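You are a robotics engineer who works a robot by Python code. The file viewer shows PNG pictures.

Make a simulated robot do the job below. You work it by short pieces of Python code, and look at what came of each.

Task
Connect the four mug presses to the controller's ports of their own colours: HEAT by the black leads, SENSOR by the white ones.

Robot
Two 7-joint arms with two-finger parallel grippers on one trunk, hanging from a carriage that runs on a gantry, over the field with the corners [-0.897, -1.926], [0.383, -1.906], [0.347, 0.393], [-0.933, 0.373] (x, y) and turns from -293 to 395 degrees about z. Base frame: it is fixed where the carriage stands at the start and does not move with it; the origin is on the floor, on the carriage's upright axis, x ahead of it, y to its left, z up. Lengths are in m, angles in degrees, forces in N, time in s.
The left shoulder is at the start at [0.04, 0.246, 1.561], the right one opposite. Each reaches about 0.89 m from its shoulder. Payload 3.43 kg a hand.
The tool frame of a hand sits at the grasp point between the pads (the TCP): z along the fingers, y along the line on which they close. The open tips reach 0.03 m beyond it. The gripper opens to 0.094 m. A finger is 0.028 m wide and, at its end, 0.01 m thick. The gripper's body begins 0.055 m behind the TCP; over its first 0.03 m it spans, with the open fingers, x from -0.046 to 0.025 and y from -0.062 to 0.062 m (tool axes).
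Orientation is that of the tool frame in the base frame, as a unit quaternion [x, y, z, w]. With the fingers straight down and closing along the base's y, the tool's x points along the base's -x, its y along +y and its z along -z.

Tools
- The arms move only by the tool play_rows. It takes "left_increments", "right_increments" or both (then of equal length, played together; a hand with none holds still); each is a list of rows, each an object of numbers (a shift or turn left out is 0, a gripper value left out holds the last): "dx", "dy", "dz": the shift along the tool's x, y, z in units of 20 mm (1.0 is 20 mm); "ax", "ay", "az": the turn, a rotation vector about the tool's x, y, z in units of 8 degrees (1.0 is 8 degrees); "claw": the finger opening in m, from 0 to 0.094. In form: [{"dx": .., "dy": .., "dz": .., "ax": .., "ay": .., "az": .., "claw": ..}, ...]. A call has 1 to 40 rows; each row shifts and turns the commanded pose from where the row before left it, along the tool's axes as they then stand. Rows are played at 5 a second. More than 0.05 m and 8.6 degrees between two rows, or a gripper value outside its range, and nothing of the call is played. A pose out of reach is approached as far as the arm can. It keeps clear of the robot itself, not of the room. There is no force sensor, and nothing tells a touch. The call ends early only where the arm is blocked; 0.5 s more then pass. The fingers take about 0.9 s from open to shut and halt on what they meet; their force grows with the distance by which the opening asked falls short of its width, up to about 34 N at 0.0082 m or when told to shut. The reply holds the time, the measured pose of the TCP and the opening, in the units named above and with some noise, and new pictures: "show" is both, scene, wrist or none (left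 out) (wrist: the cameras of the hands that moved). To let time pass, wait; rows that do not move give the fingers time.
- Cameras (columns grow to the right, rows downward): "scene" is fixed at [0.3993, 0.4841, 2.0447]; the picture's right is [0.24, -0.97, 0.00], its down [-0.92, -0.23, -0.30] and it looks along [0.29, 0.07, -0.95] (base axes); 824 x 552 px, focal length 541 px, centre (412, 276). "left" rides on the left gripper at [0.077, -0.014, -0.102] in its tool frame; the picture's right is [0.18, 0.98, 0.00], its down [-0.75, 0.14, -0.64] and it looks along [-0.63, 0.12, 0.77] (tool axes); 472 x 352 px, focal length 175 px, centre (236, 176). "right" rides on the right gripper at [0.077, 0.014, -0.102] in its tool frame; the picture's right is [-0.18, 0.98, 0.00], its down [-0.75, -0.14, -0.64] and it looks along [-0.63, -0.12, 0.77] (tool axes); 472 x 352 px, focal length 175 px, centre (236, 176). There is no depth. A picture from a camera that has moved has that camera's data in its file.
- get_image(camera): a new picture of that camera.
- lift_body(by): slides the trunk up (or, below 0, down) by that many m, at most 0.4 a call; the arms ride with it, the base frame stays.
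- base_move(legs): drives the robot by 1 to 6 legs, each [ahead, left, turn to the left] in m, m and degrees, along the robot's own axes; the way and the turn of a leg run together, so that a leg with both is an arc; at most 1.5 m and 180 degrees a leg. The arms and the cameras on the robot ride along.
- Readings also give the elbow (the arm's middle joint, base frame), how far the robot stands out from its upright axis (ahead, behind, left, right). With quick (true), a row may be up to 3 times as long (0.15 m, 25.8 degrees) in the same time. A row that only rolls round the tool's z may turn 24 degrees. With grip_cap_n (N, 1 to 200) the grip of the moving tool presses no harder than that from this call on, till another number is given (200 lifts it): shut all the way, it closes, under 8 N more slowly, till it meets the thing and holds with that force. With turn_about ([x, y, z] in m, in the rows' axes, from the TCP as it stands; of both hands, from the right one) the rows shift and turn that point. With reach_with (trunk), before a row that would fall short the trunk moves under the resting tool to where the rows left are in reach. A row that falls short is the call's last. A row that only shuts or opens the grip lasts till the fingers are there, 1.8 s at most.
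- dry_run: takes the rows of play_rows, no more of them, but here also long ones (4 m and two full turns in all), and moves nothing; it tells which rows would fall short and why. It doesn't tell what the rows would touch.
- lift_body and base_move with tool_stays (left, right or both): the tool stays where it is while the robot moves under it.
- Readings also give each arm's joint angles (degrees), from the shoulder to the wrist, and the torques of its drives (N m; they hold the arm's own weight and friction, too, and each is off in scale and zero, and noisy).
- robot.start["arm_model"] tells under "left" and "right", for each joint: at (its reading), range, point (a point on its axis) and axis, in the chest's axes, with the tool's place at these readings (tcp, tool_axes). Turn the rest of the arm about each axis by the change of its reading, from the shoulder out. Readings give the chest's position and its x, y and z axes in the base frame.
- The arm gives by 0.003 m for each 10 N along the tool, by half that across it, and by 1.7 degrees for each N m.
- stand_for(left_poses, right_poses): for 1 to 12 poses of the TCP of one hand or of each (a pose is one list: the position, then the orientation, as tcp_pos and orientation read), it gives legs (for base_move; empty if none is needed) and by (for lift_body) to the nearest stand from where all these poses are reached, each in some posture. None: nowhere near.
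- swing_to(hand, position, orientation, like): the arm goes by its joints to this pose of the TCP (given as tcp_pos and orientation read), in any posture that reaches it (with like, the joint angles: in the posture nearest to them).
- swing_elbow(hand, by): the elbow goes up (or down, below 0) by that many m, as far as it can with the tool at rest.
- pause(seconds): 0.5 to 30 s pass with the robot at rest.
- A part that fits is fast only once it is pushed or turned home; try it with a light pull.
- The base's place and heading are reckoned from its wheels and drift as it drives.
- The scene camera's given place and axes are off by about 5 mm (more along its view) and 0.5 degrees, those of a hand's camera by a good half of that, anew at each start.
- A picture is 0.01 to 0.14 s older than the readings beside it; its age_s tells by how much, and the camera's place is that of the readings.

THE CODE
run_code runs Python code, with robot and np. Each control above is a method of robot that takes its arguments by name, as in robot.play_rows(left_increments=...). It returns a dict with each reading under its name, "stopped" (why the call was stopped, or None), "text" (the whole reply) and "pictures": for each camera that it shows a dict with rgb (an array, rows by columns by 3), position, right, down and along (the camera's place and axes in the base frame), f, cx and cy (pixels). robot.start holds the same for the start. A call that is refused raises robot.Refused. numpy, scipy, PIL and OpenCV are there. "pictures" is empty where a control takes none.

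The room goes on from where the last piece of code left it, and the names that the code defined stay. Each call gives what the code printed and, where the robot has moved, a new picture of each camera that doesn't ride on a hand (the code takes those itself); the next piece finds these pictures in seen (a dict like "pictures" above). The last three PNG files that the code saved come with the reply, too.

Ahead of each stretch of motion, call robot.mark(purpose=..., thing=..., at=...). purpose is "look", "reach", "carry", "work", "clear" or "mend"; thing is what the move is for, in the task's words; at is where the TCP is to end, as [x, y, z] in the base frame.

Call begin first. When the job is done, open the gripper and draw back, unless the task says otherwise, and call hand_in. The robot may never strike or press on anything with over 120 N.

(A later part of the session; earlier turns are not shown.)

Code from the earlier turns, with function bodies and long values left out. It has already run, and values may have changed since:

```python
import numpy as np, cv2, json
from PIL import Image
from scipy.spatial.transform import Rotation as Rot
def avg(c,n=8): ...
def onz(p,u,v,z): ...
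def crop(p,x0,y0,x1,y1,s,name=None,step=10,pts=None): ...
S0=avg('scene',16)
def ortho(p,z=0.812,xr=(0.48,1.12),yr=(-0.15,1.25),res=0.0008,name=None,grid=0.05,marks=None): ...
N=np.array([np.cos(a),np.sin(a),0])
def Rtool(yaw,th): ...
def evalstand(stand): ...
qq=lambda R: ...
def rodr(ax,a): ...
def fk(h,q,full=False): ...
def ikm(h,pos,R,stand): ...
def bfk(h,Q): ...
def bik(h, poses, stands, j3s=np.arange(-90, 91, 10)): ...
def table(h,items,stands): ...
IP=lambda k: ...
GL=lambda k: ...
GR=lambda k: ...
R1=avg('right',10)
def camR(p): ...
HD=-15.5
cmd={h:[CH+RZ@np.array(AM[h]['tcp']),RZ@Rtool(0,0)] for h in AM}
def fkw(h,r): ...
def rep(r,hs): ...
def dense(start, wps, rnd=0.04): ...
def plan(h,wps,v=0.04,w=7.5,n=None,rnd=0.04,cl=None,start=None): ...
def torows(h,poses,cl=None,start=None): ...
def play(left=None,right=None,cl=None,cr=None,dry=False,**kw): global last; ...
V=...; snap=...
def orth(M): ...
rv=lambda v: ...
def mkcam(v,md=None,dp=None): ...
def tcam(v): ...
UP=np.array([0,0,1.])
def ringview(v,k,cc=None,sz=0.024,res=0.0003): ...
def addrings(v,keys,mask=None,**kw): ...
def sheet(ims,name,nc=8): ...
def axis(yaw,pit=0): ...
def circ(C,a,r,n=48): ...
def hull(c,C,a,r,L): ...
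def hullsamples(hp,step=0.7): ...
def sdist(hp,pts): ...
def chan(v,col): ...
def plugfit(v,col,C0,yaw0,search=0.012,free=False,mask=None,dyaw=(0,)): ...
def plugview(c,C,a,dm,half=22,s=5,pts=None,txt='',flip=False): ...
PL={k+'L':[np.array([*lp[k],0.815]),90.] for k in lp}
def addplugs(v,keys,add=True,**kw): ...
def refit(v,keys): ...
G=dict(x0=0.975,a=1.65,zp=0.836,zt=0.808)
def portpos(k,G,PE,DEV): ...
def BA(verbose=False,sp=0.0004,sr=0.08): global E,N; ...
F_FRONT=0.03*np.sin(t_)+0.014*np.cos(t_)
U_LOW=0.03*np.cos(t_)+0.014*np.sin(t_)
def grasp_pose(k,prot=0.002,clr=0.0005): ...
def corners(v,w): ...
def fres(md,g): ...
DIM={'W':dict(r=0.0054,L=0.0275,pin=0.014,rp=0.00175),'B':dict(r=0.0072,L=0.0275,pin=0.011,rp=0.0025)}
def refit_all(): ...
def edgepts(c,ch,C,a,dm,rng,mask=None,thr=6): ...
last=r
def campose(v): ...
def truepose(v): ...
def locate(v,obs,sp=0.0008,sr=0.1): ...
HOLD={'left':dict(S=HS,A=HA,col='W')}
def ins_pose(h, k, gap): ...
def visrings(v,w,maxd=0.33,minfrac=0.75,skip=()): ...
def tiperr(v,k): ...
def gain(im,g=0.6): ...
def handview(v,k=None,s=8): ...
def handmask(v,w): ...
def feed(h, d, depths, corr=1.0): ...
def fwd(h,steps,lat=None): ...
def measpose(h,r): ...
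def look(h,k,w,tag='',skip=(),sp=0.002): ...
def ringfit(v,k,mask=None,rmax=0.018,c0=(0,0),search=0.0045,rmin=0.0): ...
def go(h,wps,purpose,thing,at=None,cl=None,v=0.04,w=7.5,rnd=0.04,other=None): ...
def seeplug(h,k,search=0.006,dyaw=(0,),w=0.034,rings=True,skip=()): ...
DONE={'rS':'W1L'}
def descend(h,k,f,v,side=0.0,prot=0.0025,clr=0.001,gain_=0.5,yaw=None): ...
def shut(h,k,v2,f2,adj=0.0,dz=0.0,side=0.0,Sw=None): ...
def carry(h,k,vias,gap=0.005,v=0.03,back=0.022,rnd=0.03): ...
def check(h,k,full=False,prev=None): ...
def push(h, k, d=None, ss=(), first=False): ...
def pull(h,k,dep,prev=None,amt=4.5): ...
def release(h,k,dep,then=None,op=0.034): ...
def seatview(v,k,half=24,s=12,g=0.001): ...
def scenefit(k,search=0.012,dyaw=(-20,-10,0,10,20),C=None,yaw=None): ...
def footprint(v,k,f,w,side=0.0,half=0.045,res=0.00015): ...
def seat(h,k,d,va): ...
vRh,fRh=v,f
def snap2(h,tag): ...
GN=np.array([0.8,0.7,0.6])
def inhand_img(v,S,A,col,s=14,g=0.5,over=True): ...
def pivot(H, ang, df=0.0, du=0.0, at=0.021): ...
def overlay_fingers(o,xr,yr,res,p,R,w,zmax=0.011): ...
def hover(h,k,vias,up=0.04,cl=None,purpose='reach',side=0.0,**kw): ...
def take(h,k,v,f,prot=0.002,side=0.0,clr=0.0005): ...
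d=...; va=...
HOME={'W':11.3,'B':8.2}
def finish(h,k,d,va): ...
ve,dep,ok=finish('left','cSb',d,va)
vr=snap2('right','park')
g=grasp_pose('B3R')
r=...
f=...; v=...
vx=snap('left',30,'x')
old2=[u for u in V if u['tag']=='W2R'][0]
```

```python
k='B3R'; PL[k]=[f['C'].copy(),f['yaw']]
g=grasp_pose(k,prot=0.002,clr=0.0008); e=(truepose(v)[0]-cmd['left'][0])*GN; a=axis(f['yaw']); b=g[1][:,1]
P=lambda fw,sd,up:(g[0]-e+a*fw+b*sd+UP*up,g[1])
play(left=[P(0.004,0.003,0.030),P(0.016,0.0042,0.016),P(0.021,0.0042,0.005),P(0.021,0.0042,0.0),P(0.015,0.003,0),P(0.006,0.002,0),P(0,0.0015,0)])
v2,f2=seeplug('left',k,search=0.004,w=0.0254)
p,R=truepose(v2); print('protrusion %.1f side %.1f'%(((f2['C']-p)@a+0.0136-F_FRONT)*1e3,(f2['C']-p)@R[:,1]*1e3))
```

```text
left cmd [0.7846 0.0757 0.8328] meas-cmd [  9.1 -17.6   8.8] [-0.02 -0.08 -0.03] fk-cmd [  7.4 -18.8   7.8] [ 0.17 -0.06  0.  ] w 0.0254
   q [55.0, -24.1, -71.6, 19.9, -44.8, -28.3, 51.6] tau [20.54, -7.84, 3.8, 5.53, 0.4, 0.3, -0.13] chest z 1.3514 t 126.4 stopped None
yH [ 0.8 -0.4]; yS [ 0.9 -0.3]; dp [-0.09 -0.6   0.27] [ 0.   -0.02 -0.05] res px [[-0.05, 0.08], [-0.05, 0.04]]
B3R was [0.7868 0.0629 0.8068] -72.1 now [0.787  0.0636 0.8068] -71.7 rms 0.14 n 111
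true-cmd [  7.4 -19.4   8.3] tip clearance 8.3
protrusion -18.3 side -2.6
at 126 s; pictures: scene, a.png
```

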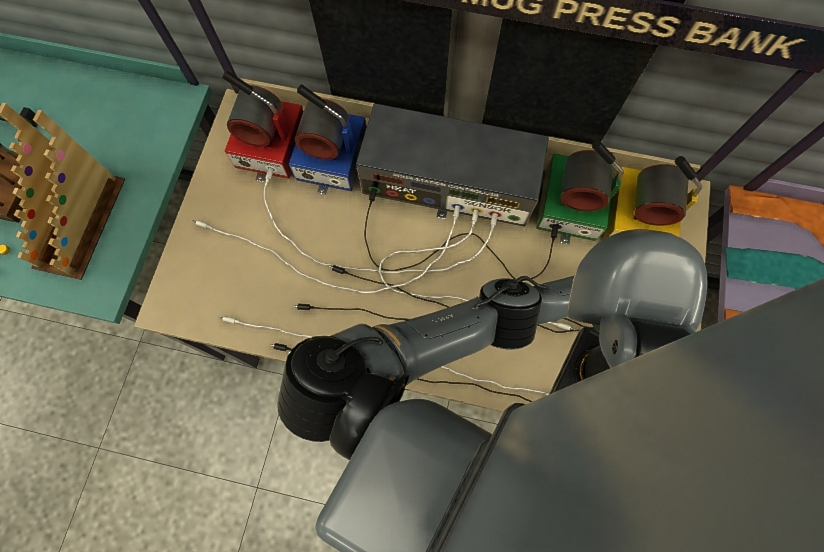

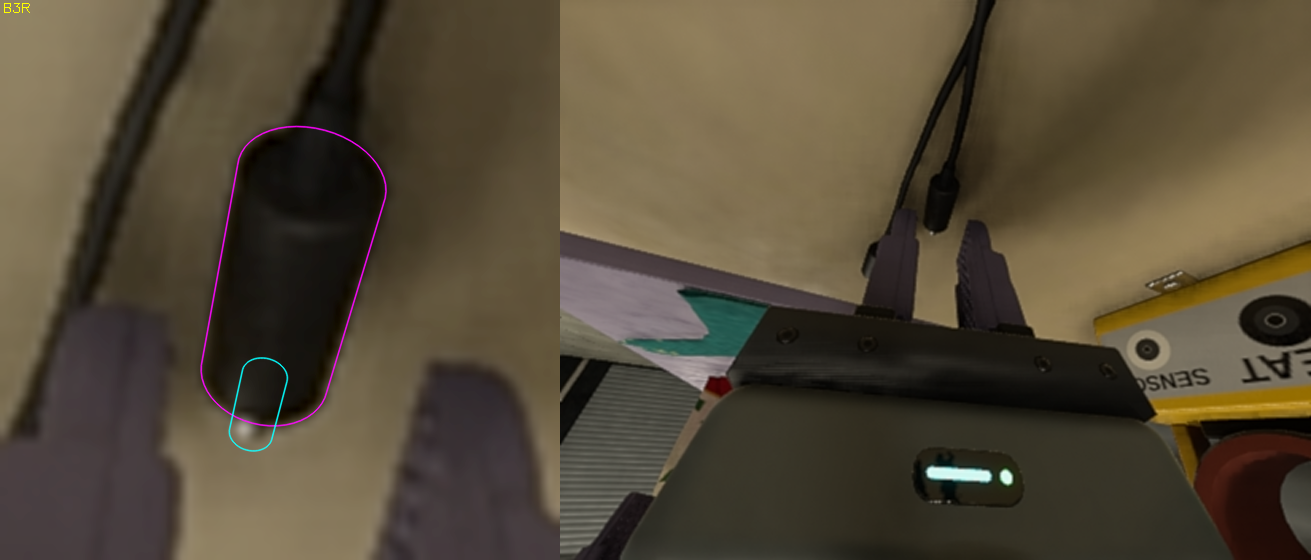

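```python
print(last['text']); print([k for k in last.keys()])
for i,q in enumerate([P(0.004,0.003,0.030),P(0.016,0.0042,0.016),P(0.021,0.0042,0.005),P(0.021,0.0042,0.0)]): print(i,q[0],((truepose(v2)[0]-q[0])*1e3).round(1))
print(np.degrees(Rot.from_matrix(truepose(v2)[1]@g[1].T).as_rotvec()))
st=[(0.3405,0.387,HD,z) for z in (1.27,1.30,1.32,1.35)]
table('left',[('nose',P(0.021,0.0042,0.0)),('g',P(0,0.0015,0))],st)
```

```text
clock: 126.4
left_tcp_pos: [0.7937, 0.0581, 0.8416]
left_orientation: [0.58, 0.796, -0.102, 0.141]
left_grip_width: 0.0254
left_joint angles: [55.0, -24.1, -71.6, 19.9, -44.8, -28.3, 51.6]
left_joint torques: [20.54, -7.84, 3.8, 5.53, 0.4, 0.3, -0.13]
left_elbow: [0.6423, 0.3898, 1.1895]
left hand out of reach, approached as far as the arm can: row 4 (row 4: the arm would meet the robot's body; short by 0.005 m and 0.0 degrees)
right_tcp_pos: [0.6913, -0.1379, 0.9863]
right_orientation: [0.336, 0.933, -0.045, 0.124]
right_grip_width: 0.0336
right_joint angles: [14.7, -4.5, 34.1, 107.7, -37.5, -105.4, 25.3]
right_joint torques: [13.5, 3.66, -1.63, 8.15, 0.15, 0.23, 0.07]
right_elbow: [0.4221, 0.1194, 1.0292]
left joints allow a turn about the tool's z of: [230.0, -50.0]
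trunk travel left (down, up): [-0.504, 0.277]
robot x, y, heading: [0.3426, 0.3901, -15.3]
stands out: [0.566, 0.094, 0.322, 0.461]
chest position: [0.3418, 0.3892, 1.3514]
chest axes: [[0.9636, -0.2675, 0.0], [0.2675, 0.9636, 0.0002], [-0.0001, -0.0001, 1.0]]
['stopped', 'text', 'clock', 'left_tcp_pos', 'left_orientation', 'left_grip_width', 'left_joint angles', 'left_joint torques', 'left_elbow', 'left hand out of reach, approached as far as the arm can', 'right_tcp_pos', 'right_orientation', 'right_grip_width', 'right_joint angles', 'right_joint torques', 'right_elbow', "left joints allow a turn about the tool's z of", 'trunk travel left (down, up)', 'robot x, y, heading', 'stands out', 'chest position', 'chest axes', 'pictures']
0 [0.7873 0.0724 0.8628] [  4.7 -16.  -21.7]
1 [0.7921 0.0613 0.8488] [-0.1 -5.  -7.7]
2 [0.7936 0.0565 0.8378] [-1.7 -0.2  3.3]
3 [0.7936 0.0565 0.8328] [-1.7 -0.2  8.3]
[ 0.0809 -0.0918 -0.0634]
left  nose    6    4    3    0
left  g      11   10    9    7
at 126 s; pictures: none, as the robot has not moved
```

```python
_play0=play
def play(left=None,right=None,cl=None,cr=None,dry=False,**kw):
    r=_play0(left,right,cl,cr,dry,**kw)
    if not dry and any('out of reach' in k for k in r): print('!!! FELL SHORT',[(k,r[k]) for k in r if 'out of reach' in k])
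    return r
q=P(0.021,0.0042,0.005); cmd['left']=[q[0].copy(),q[1].copy()]
for rows in ([P(0.017,0.0052,0.001),P(0.013,0.005,-0.0005),P(0.006,0.003,-0.0005),P(0,0.002,-0.0005)],[P(0.015,0.0052,0.003),P(0.011,0.005,-0.0005),P(0.005,0.003,-0.0005),P(0,0.002,-0.0005)]):
    r=play(left=rows,dry=True)
    if 'every row is in reach' in r['text']:
        play(left=rows)
        v2,f2=seeplug('left',k,search=0.004,w=0.0254)
        p,R=truepose(v2); print('protrusion %.1f side %.1f'%(((f2['C']-p)@a+0.0136-F_FRONT)*1e3,(f2['C']-p)@R[:,1]*1e3))
        break
```

```text
DRY 4 every row is in reach
left cmd [0.7851 0.0759 0.8323] meas-cmd [0.  0.6 4.1] [-0.08 -0.17 -0.02] fk-cmd [-1.6  0.2  3.6] [-0.01 -0.11  0.03] w 0.0255
   q [52.0, -15.8, -73.7, 35.6, -47.2, -32.4, 58.0] tau [18.94, -6.75, 4.82, 4.62, 0.06, 0.13, -0.18] chest z 1.3515 t 127.6 stopped None
yH [0.2 0. ]; dp [-0.04 -0.17  0.  ] [ 0.   -0.   -0.01] res px [[-0.03, 0.01]]
B3R was [0.7868 0.0629 0.8068] -72.1 now [0.7863 0.0635 0.8068] -71.3 rms 0.10 n 65
true-cmd [-1.6 -0.1  3.7] tip clearance 3.2
protrusion 2.7 side -1.1
at 128 s; pictures: scene, a.png
```

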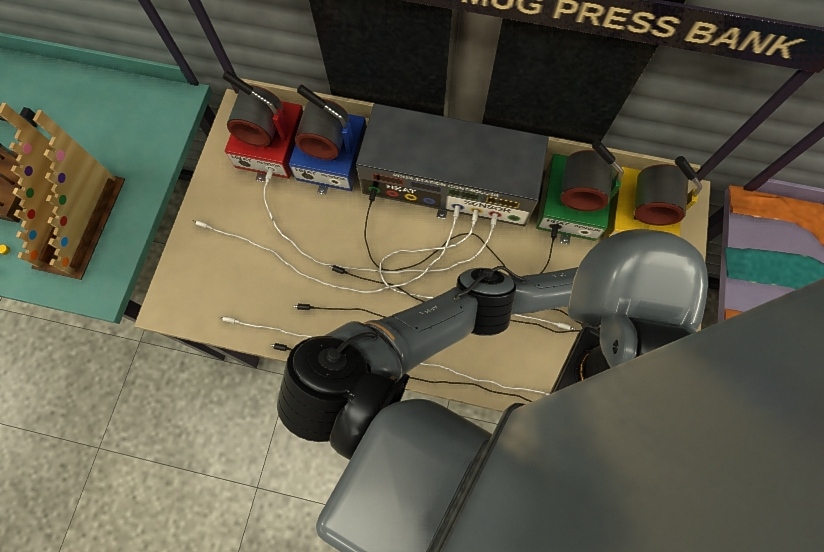

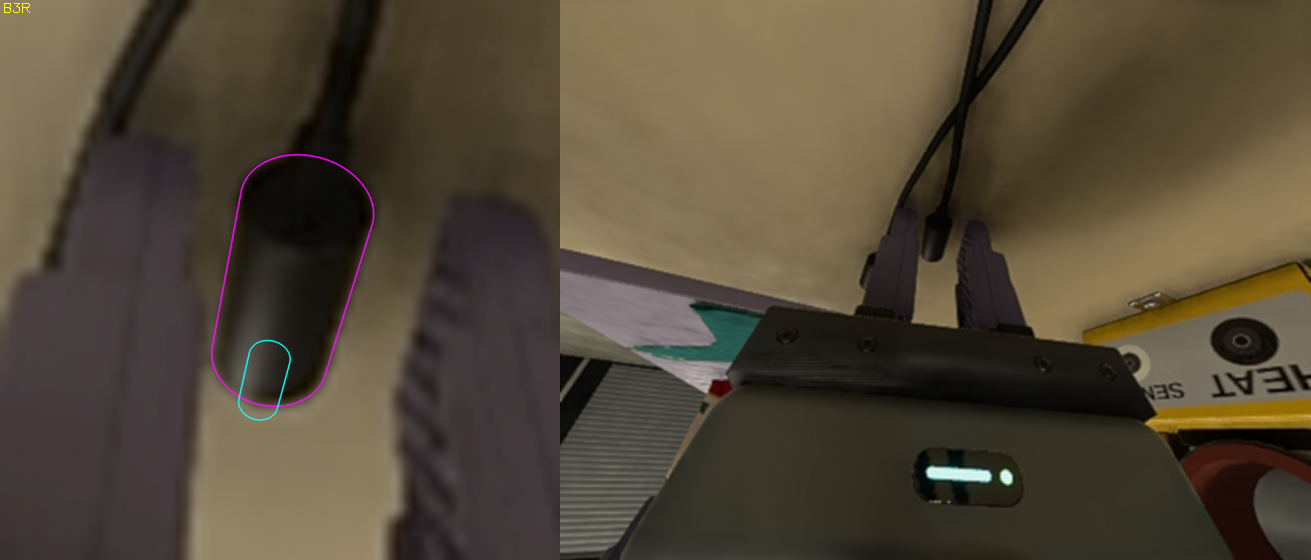

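```python
p,R=cmd['left']
play(left=[(p+R[:,1]*0.001+a*0.0007,R),(p+R[:,1]*0.001+a*0.0007,R)],cl={1:0.018})
v2,f2=seeplug('left',k,search=0.003,w=0.018)
p,R=truepose(v2); print('protrusion %.1f side %.1f'%(((f2['C']-p)@a+0.0136-F_FRONT)*1e3,(f2['C']-p)@R[:,1]*1e3))
```

```text
left cmd [0.7863 0.0755 0.8323] meas-cmd [-1.3  0.6  3.8] [0.04 0.04 0.12] fk-cmd [-2.9 -0.6  3.6] [-0.13  0.08 -0.12] w 0.0177
   q [52.1, -16.1, -73.6, 35.0, -47.2, -32.0, 57.7] tau [20.03, -6.44, 4.85, 4.14, 0.55, -0.11, -0.23] chest z 1.3515 t 128.6 stopped None
yH [-0.2  0.4]; dp [-0.03  0.13 -0.23] [-0.    0.02  0.01] res px [[0.01, -0.06]]
numpy/_core/fromnumeric.py:3860: RuntimeWarning: Mean of empty slice.
  return _methods._mean(a, axis=axis, dtype=dtype,
numpy/_core/_methods.py:144: RuntimeWarning: invalid value encountered in scalar divide
  ret = ret.dtype.type(ret / rcount)
B3R was [0.7868 0.0629 0.8068] -72.1 now [0.7868 0.0629 0.8068] -72.1 rms nan n 0
true-cmd [-2.9 -0.4  3.4] tip clearance 3.0
protrusion 2.8 side -0.4
at 129 s; pictures: scene, a.png
```

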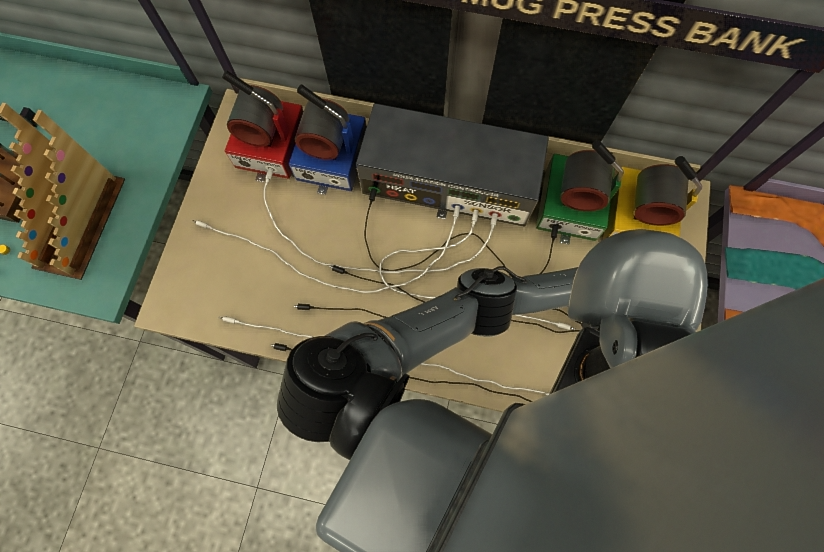

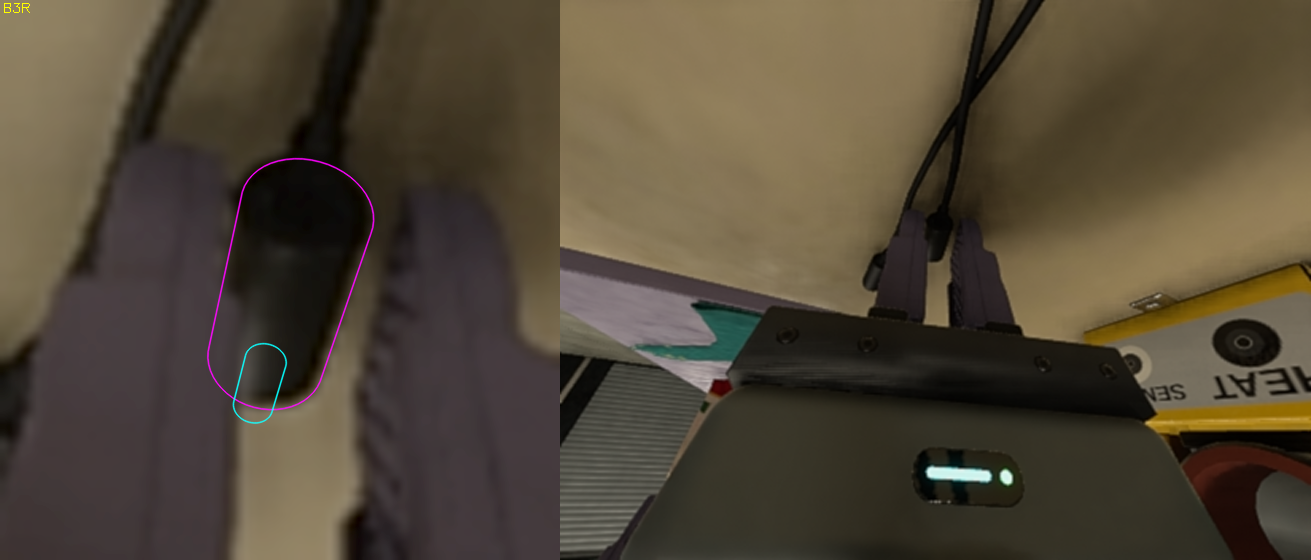

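```python
cmd['left'][0]=cmd['left'][0]+np.array([-0.001,0,0.0022])
p,R=cmd['left']
play(left=[(p-UP*0.0015+a*0.0005,R),(p-UP*0.0029+a*0.0008,R)])
def pose_only(h,w,tag=''):
    v=snap2(h,tag); m=handmask(v,w); ks,_=visrings(v,w,minfrac=0.75,skip=tuple(DONE),maxd=0.3)
    obs=[(k,o[0],0.25) for k in ks for o in [ringfit(v,k,m)] if o is not None and o[2]<0.1]
    if obs: locate(v,obs,sp=0.0005,sr=0.08)
    v['obs']=obs; p,R=truepose(v); print('true-cmd',((p-cmd[h][0])*1e3).round(1),'tip clearance %.1f'%((p[2]-U_LOW-G['zt'])*1e3)); return v
v2b=pose_only('left',0.018)
Image.fromarray(np.hstack([gain(crop(v2,200,100,280,180,8)),gain(crop(v2b,200,100,280,180,8))])).save('a.png')
```

```text
left cmd [0.7855 0.0747 0.8316] meas-cmd [-1.2  0.8  4.1] [ 0.11  0.25 -0.17] fk-cmd [-1.   0.1  3.5] [ 0.07  0.25 -0.17] w 0.0177
   q [52.3, -16.7, -73.4, 33.6, -47.2, -31.6, 57.1] tau [18.52, -6.23, 4.62, 3.26, 0.89, 0.05, -0.2] chest z 1.3516 t 129.5 stopped None
dp [-0.09 -0.23 -0.1 ] [-0.    0.01 -0.02] res px [[-0.04, -0.0]]
true-cmd [-1.5 -0.2  3.5] tip clearance 2.4
at 130 s; pictures: scene, a.png
```

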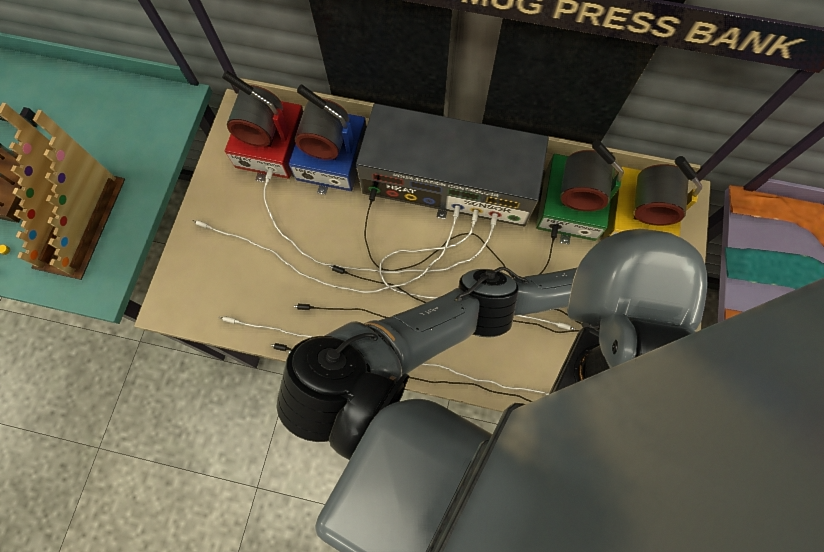

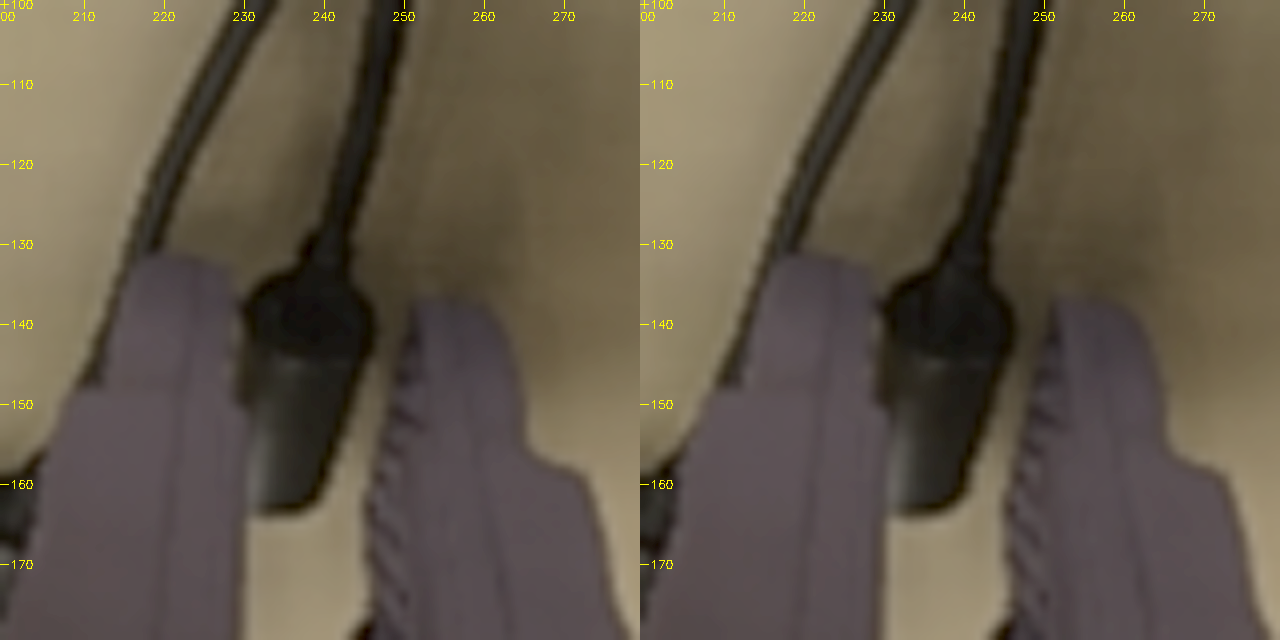

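```python
p,R=cmd['left']; bb=R[:,1]
robot.mark(purpose='mend',thing='black lead',at=np.round(p+bb*0.007,4).tolist())
rows=[(p+UP*0.0055,R),(p+UP*0.0058+bb*0.004,R),(p+UP*0.005+bb*0.0075,R),(p+UP*0.0008+bb*0.0075,R),(p+UP*0.0003+bb*0.0075,R)]
r=play(left=rows,dry=True)
if 'every row is in reach' in r['text']:
    play(left=rows)
    v2c=pose_only('left',0.018)
    Image.fromarray(np.hstack([gain(crop(v2b,200,100,280,180,8)),gain(crop(v2c,200,100,280,180,8))])).save('a.png')
```

```text
DRY 5 every row is in reach
left cmd [0.7926 0.077  0.8319] meas-cmd [0.9 0.7 1.4] [-0.03 -0.06  0.06] fk-cmd [-1.7 -0.4  1.3] [-0.04 -0.08  0.01] w 0.0174
   q [52.5, -16.8, -73.3, 32.4, -46.5, -31.0, 56.1] tau [20.34, -7.65, 5.02, 5.11, 0.57, 0.27, -0.19] chest z 1.3514 t 131.0 stopped None
dp [-0.01  0.14 -0.19] [-0.    0.02  0.01] res px [[0.02, -0.06]]
true-cmd [-1.4 -0.2  1.1] tip clearance 0.3
at 131 s; pictures: scene, a.png
```

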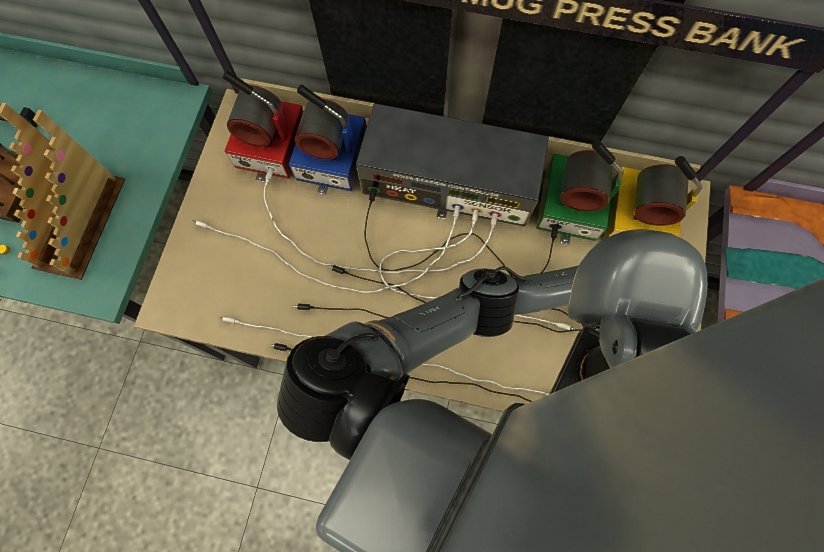

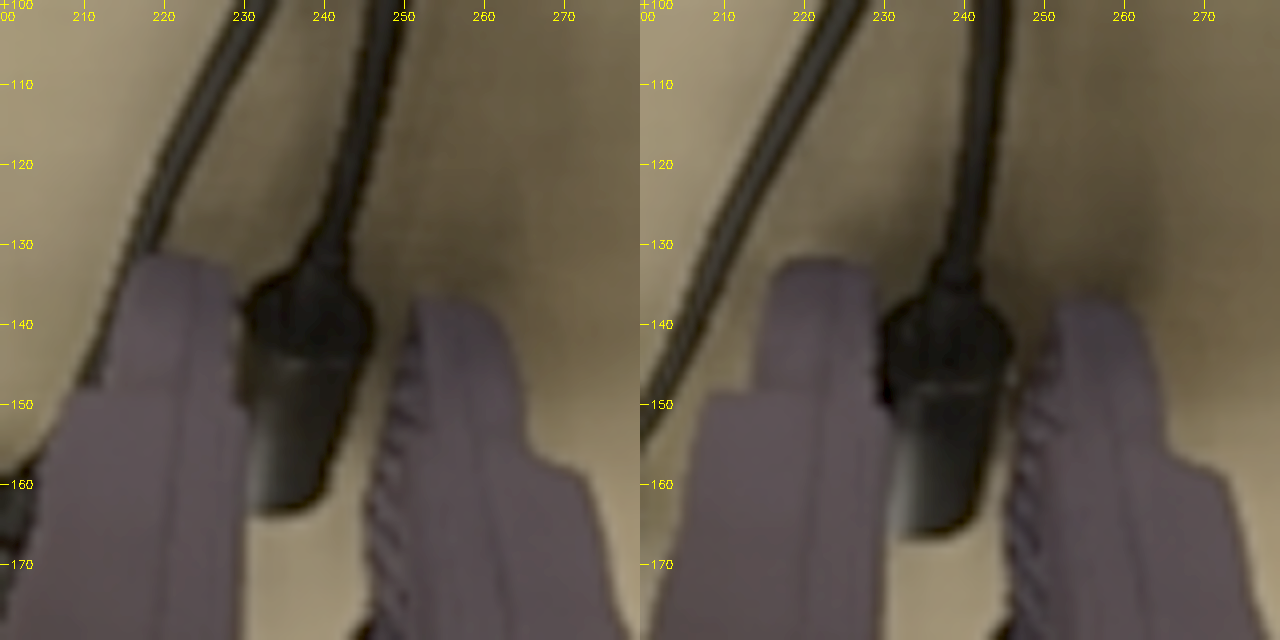

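```python
p,R=truepose(v2c); yw=np.degrees(np.arctan2(-R[1,0],-R[0,0])); aa=axis(yw)
Sw=p+aa*(F_FRONT+0.0022); Sw[2]=G['zt']+0.007
v3=shut('left','B3R',v2c,dict(yaw=yw),Sw=Sw)
H=HOLD['left']; Image.fromarray(np.hstack([inhand_img(v3,H['S'],H['A'],'B'),inhand_img(v3,H['S'],H['A'],'B',over=False)])).save('a.png')
```

```text
left cmd [0.7926 0.077  0.8319] meas-cmd [0.8 0.4 1.6] [-0.03 -0.06  0.06] fk-cmd [-0.8  0.6  0.8] [ 0.01 -0.09  0.09] w 0.0135
   q [52.5, -16.7, -73.3, 32.4, -46.5, -31.0, 56.1] tau [20.52, -7.13, 5.05, 5.36, 0.47, 0.22, -0.16] chest z 1.3514 t 131.9 stopped None
dp [-0.15 -0.54 -0.02] [ 0.    0.   -0.04] res px [[-0.09, 0.04]]
shoulder in tool [-0.015   0.      0.0333] lean 20.03 protrusion 2.0 clearance 0.1
at 132 s; pictures: scene, a.png
```

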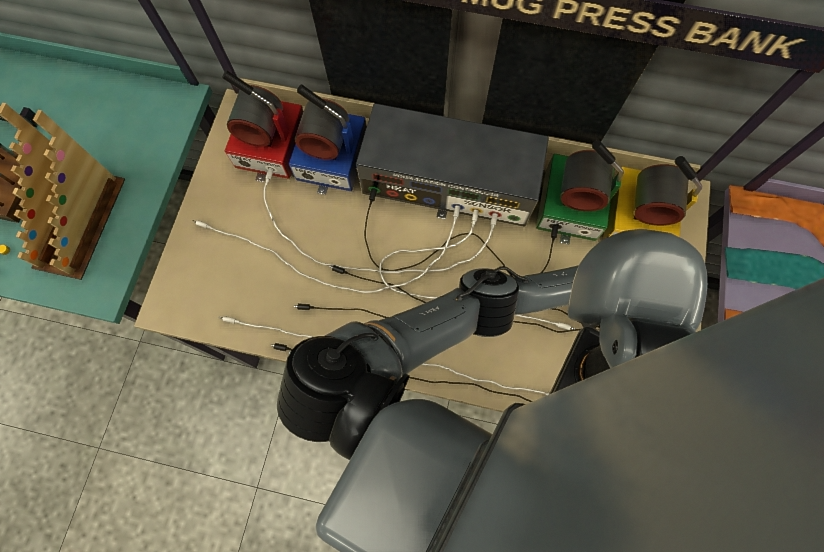

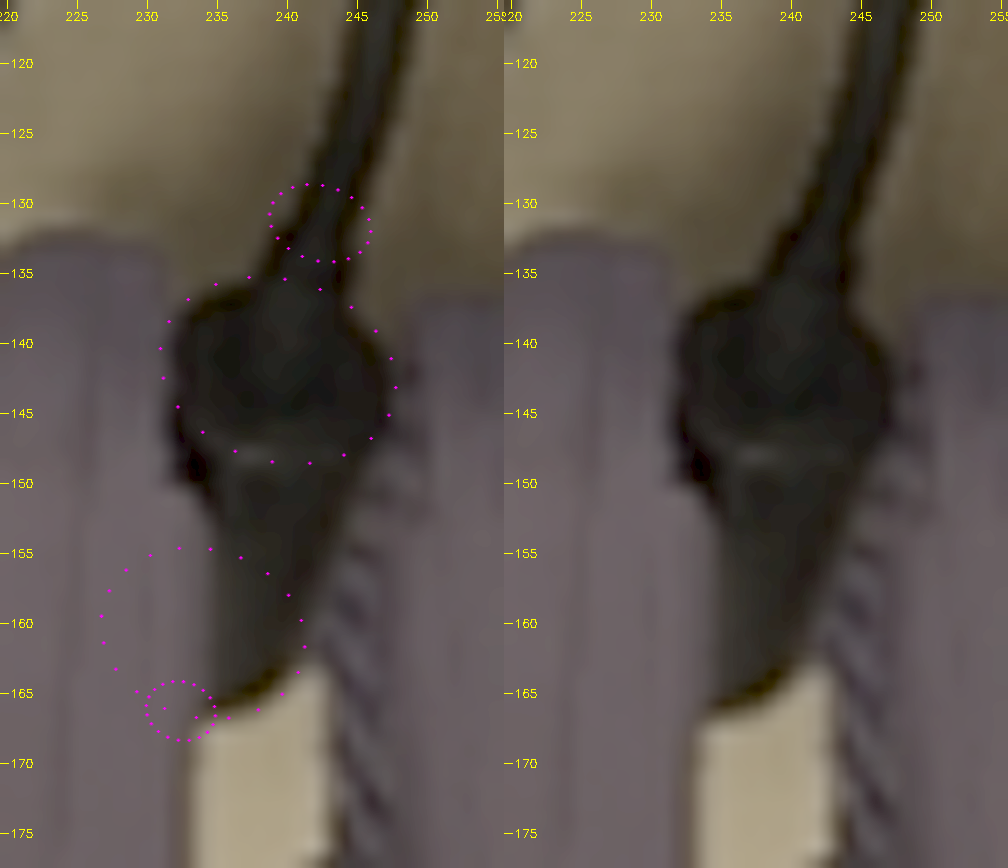

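```python
p0=cmd['left'][0]
va,d=carry('left','cHb',[(p0+[0.0,0.012,0.036],Rtool(-66,20)),(np.array([0.825,0.20,0.876]),Rtool(-30,20)),(np.array([0.838,0.42,0.878]),Rtool(-5,20)),(np.array([0.855,0.58,0.876]),Rtool(1,20))],rnd=0.05)
S1=avg('scene',6); S1['h']='scene'; ortho(mkcam(S1),z=0.803,name='b.png')
```

```text
DRY 23 every row is in reach
left cmd [0.9322 0.5875 0.8648] meas-cmd [0.2 1.  2.2] [-0.1  -0.12 -0.33] fk-cmd [-1.2  0.5  1.8] [ 0.06 -0.21 -0.2 ] w 0.0135
   q [21.9, 43.0, -30.0, 88.4, -62.1, -51.8, 105.8] tau [15.44, 8.61, 8.3, 6.03, 0.42, -0.1, -0.14] chest z 1.3505 t 137.0 stopped None
bS [-1.4  0.6] s=0.054; cHr [-0.5  1.1] s=0.055; 
dp [-1.21 -0.42 -0.32] [ 0.07  0.   -0.02] res px [[0.0, 0.12], [-0.0, -0.12]]
cHb pin tip: gap 7.4  left -0.23  up 1.68 mm;  axis yaw -0.29 pitch 0.16
at 137 s; pictures: scene, a.png, b.png
```

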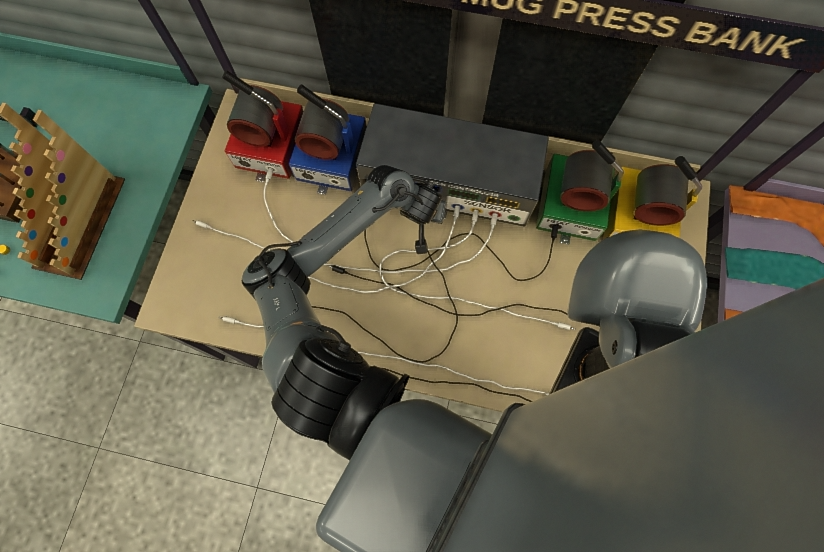

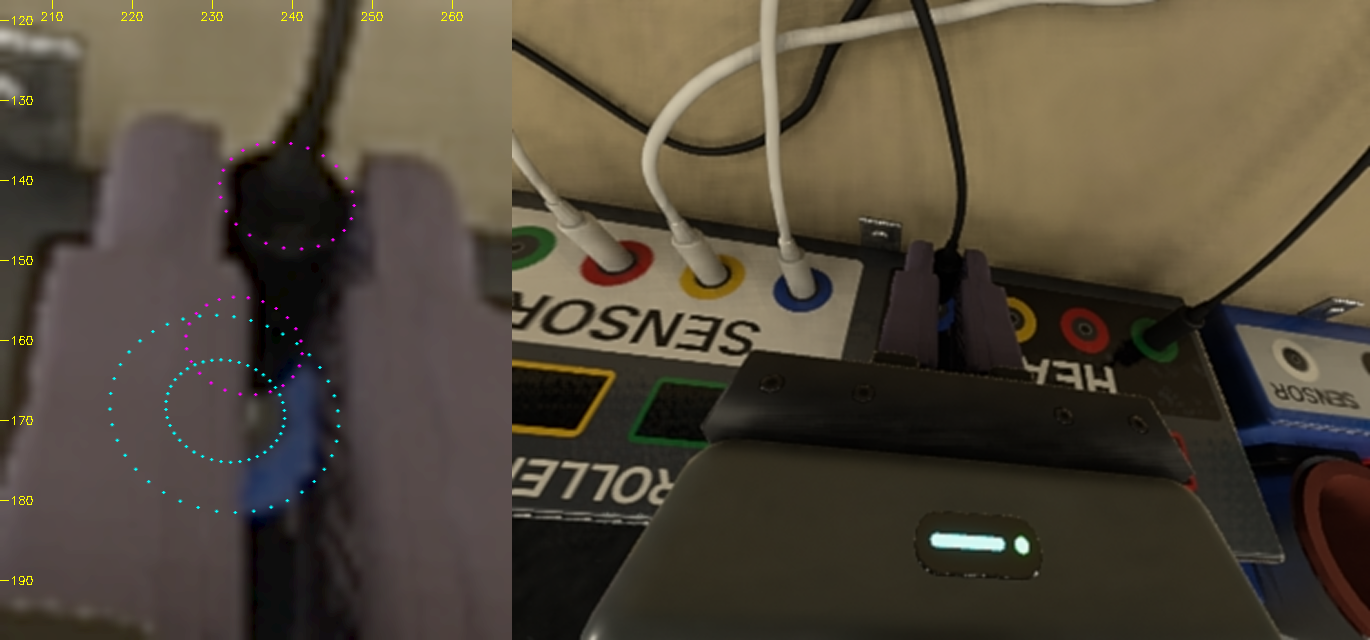

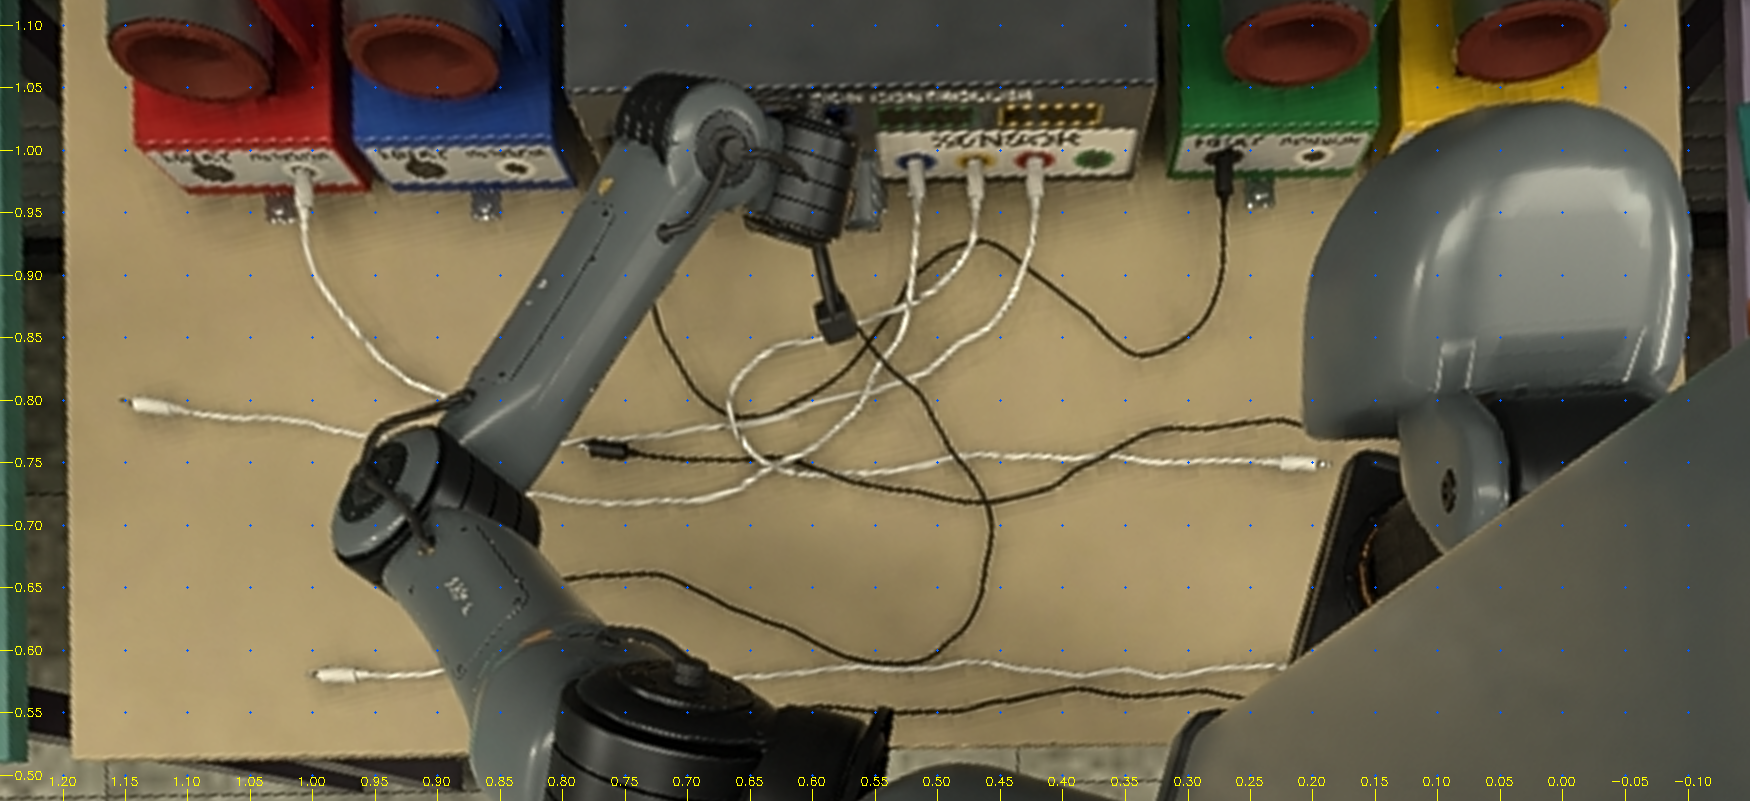

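```python
ve,dep,ok=finish('left','cHb',d,va)
print(dep,ok)
if ok: release('left','cHb',dep)
print(DONE)
```

```text
left cmd [0.9446 0.5879 0.8634] meas-cmd [-3.   0.9  0.7] [ 0.01  0.22 -0.31] fk-cmd [-2.7  0.4 -0.1] [ 0.02  0.03 -0.42] w 0.0135
   q [23.5, 42.2, -30.4, 85.6, -61.5, -51.1, 103.8] tau [17.56, 9.7, 9.6, 4.19, 1.48, -0.5, -0.19] chest z 1.3491 t 138.1 stopped None
bS [ 0.7 -0.5] s=0.050; cHr [ 0.1 -0.2] s=0.048; 
dp [0.23 0.06 0.02] [ 0.04  0.   -0.03] res px [[-0.01, 0.08], [0.01, -0.07]]
cHb pin tip: gap -3.1  left -0.01  up -0.77 mm;  axis yaw -0.40 pitch -0.12
left cmd [0.9591 0.5882 0.8654] meas-cmd [-10.5   0.6  -1.9] [ 0.29  1.39 -0.61] fk-cmd [-8.1 -1.1  1.5] [ 0.24  1.13 -0.67] w 0.0135
   q [25.7, 40.8, -30.3, 82.5, -63.4, -51.0, 103.1] tau [25.62, 9.27, 13.04, 4.77, 4.59, -0.83, -0.13] chest z 1.3516 t 139.1 stopped None
bS [-2.1  0.2] s=0.046; cHr [-0.9  0.4] s=0.031; 
dp [-1.14 -0.05  0.41] [0.03 0.   0.  ] res px [[0.01, 0.04], [-0.01, -0.04]]
cHb pin tip: gap -8.2  left -0.24  up -1.67 mm;  axis yaw -0.63 pitch -1.26
NOT HOME 8.169706490507751
8.169706490507751 False
{'rS': 'W1L', 'cHg': 'B1L', 'cSr': 'W1R', 'gH': 'B1R', 'cSy': 'W3L', 'cSb': 'W2R'}
at 139 s; pictures: scene, a.png
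```

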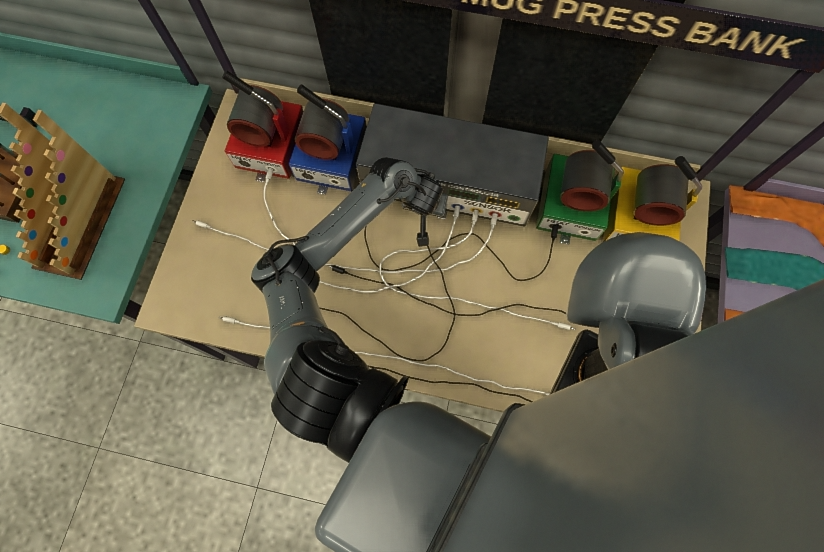

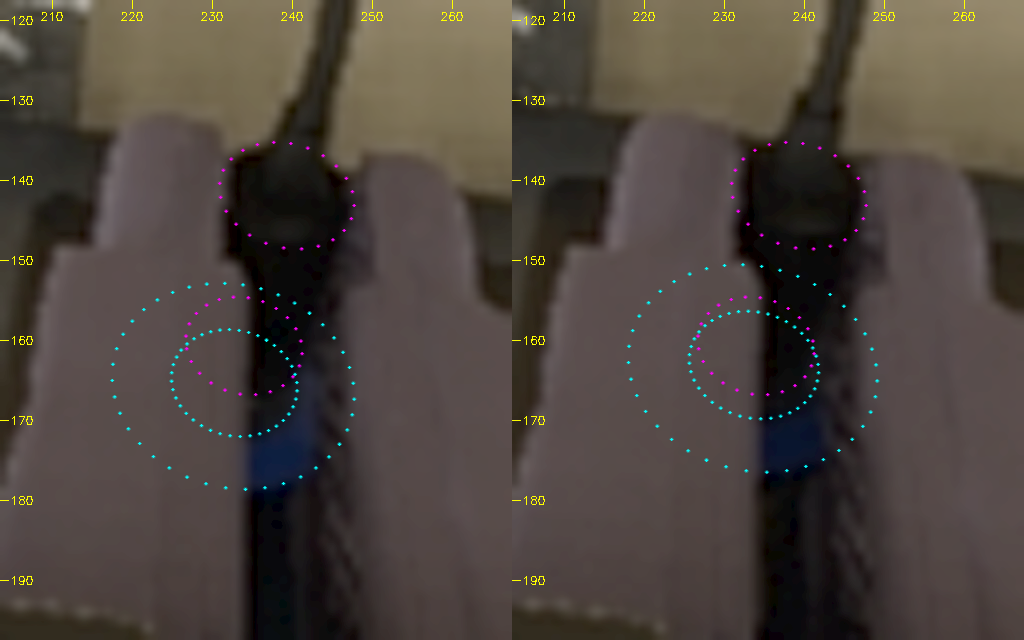

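```python
import inspect
print(HOME,DIM)
ve2,d2=pull('left','cHb',dep,prev=ve)
print(d2@N*1e3)
```

```text
{'W': 11.3, 'B': 8.2} {'W': {'r': 0.0054, 'L': 0.028, 'pin': 0.012, 'rp': 0.00175}, 'B': {'r': 0.007, 'L': 0.0272, 'pin': 0.01, 'rp': 0.0025}}
left cmd [0.9432 0.5879 0.8622] meas-cmd [4.7 0.1 1. ] [-0.   -0.36 -0.2 ] fk-cmd [1.9 0.7 0.8] [ 0.09 -0.28  0.05] w 0.0135
   q [23.6, 41.9, -30.4, 85.0, -60.6, -51.4, 103.2] tau [15.29, 7.85, 7.37, 6.45, -0.1, 0.22, -0.23] chest z 1.35 t 140.0 stopped None
bS [-1.9 -0.3] s=0.048; cHr [-1.3  0.3] s=0.043; 
dp [-0.92  0.56  0.34] [ 0.07  0.   -0.03] res px [[-0.01, 0.12], [0.02, -0.11]]
cHb pin tip: gap -8.4  left -0.19  up -1.07 mm;  axis yaw -0.11 pitch 0.32
depth before 8.2 under pull 8.4
8.416431108440788
at 140 s; pictures: scene, a.png
```

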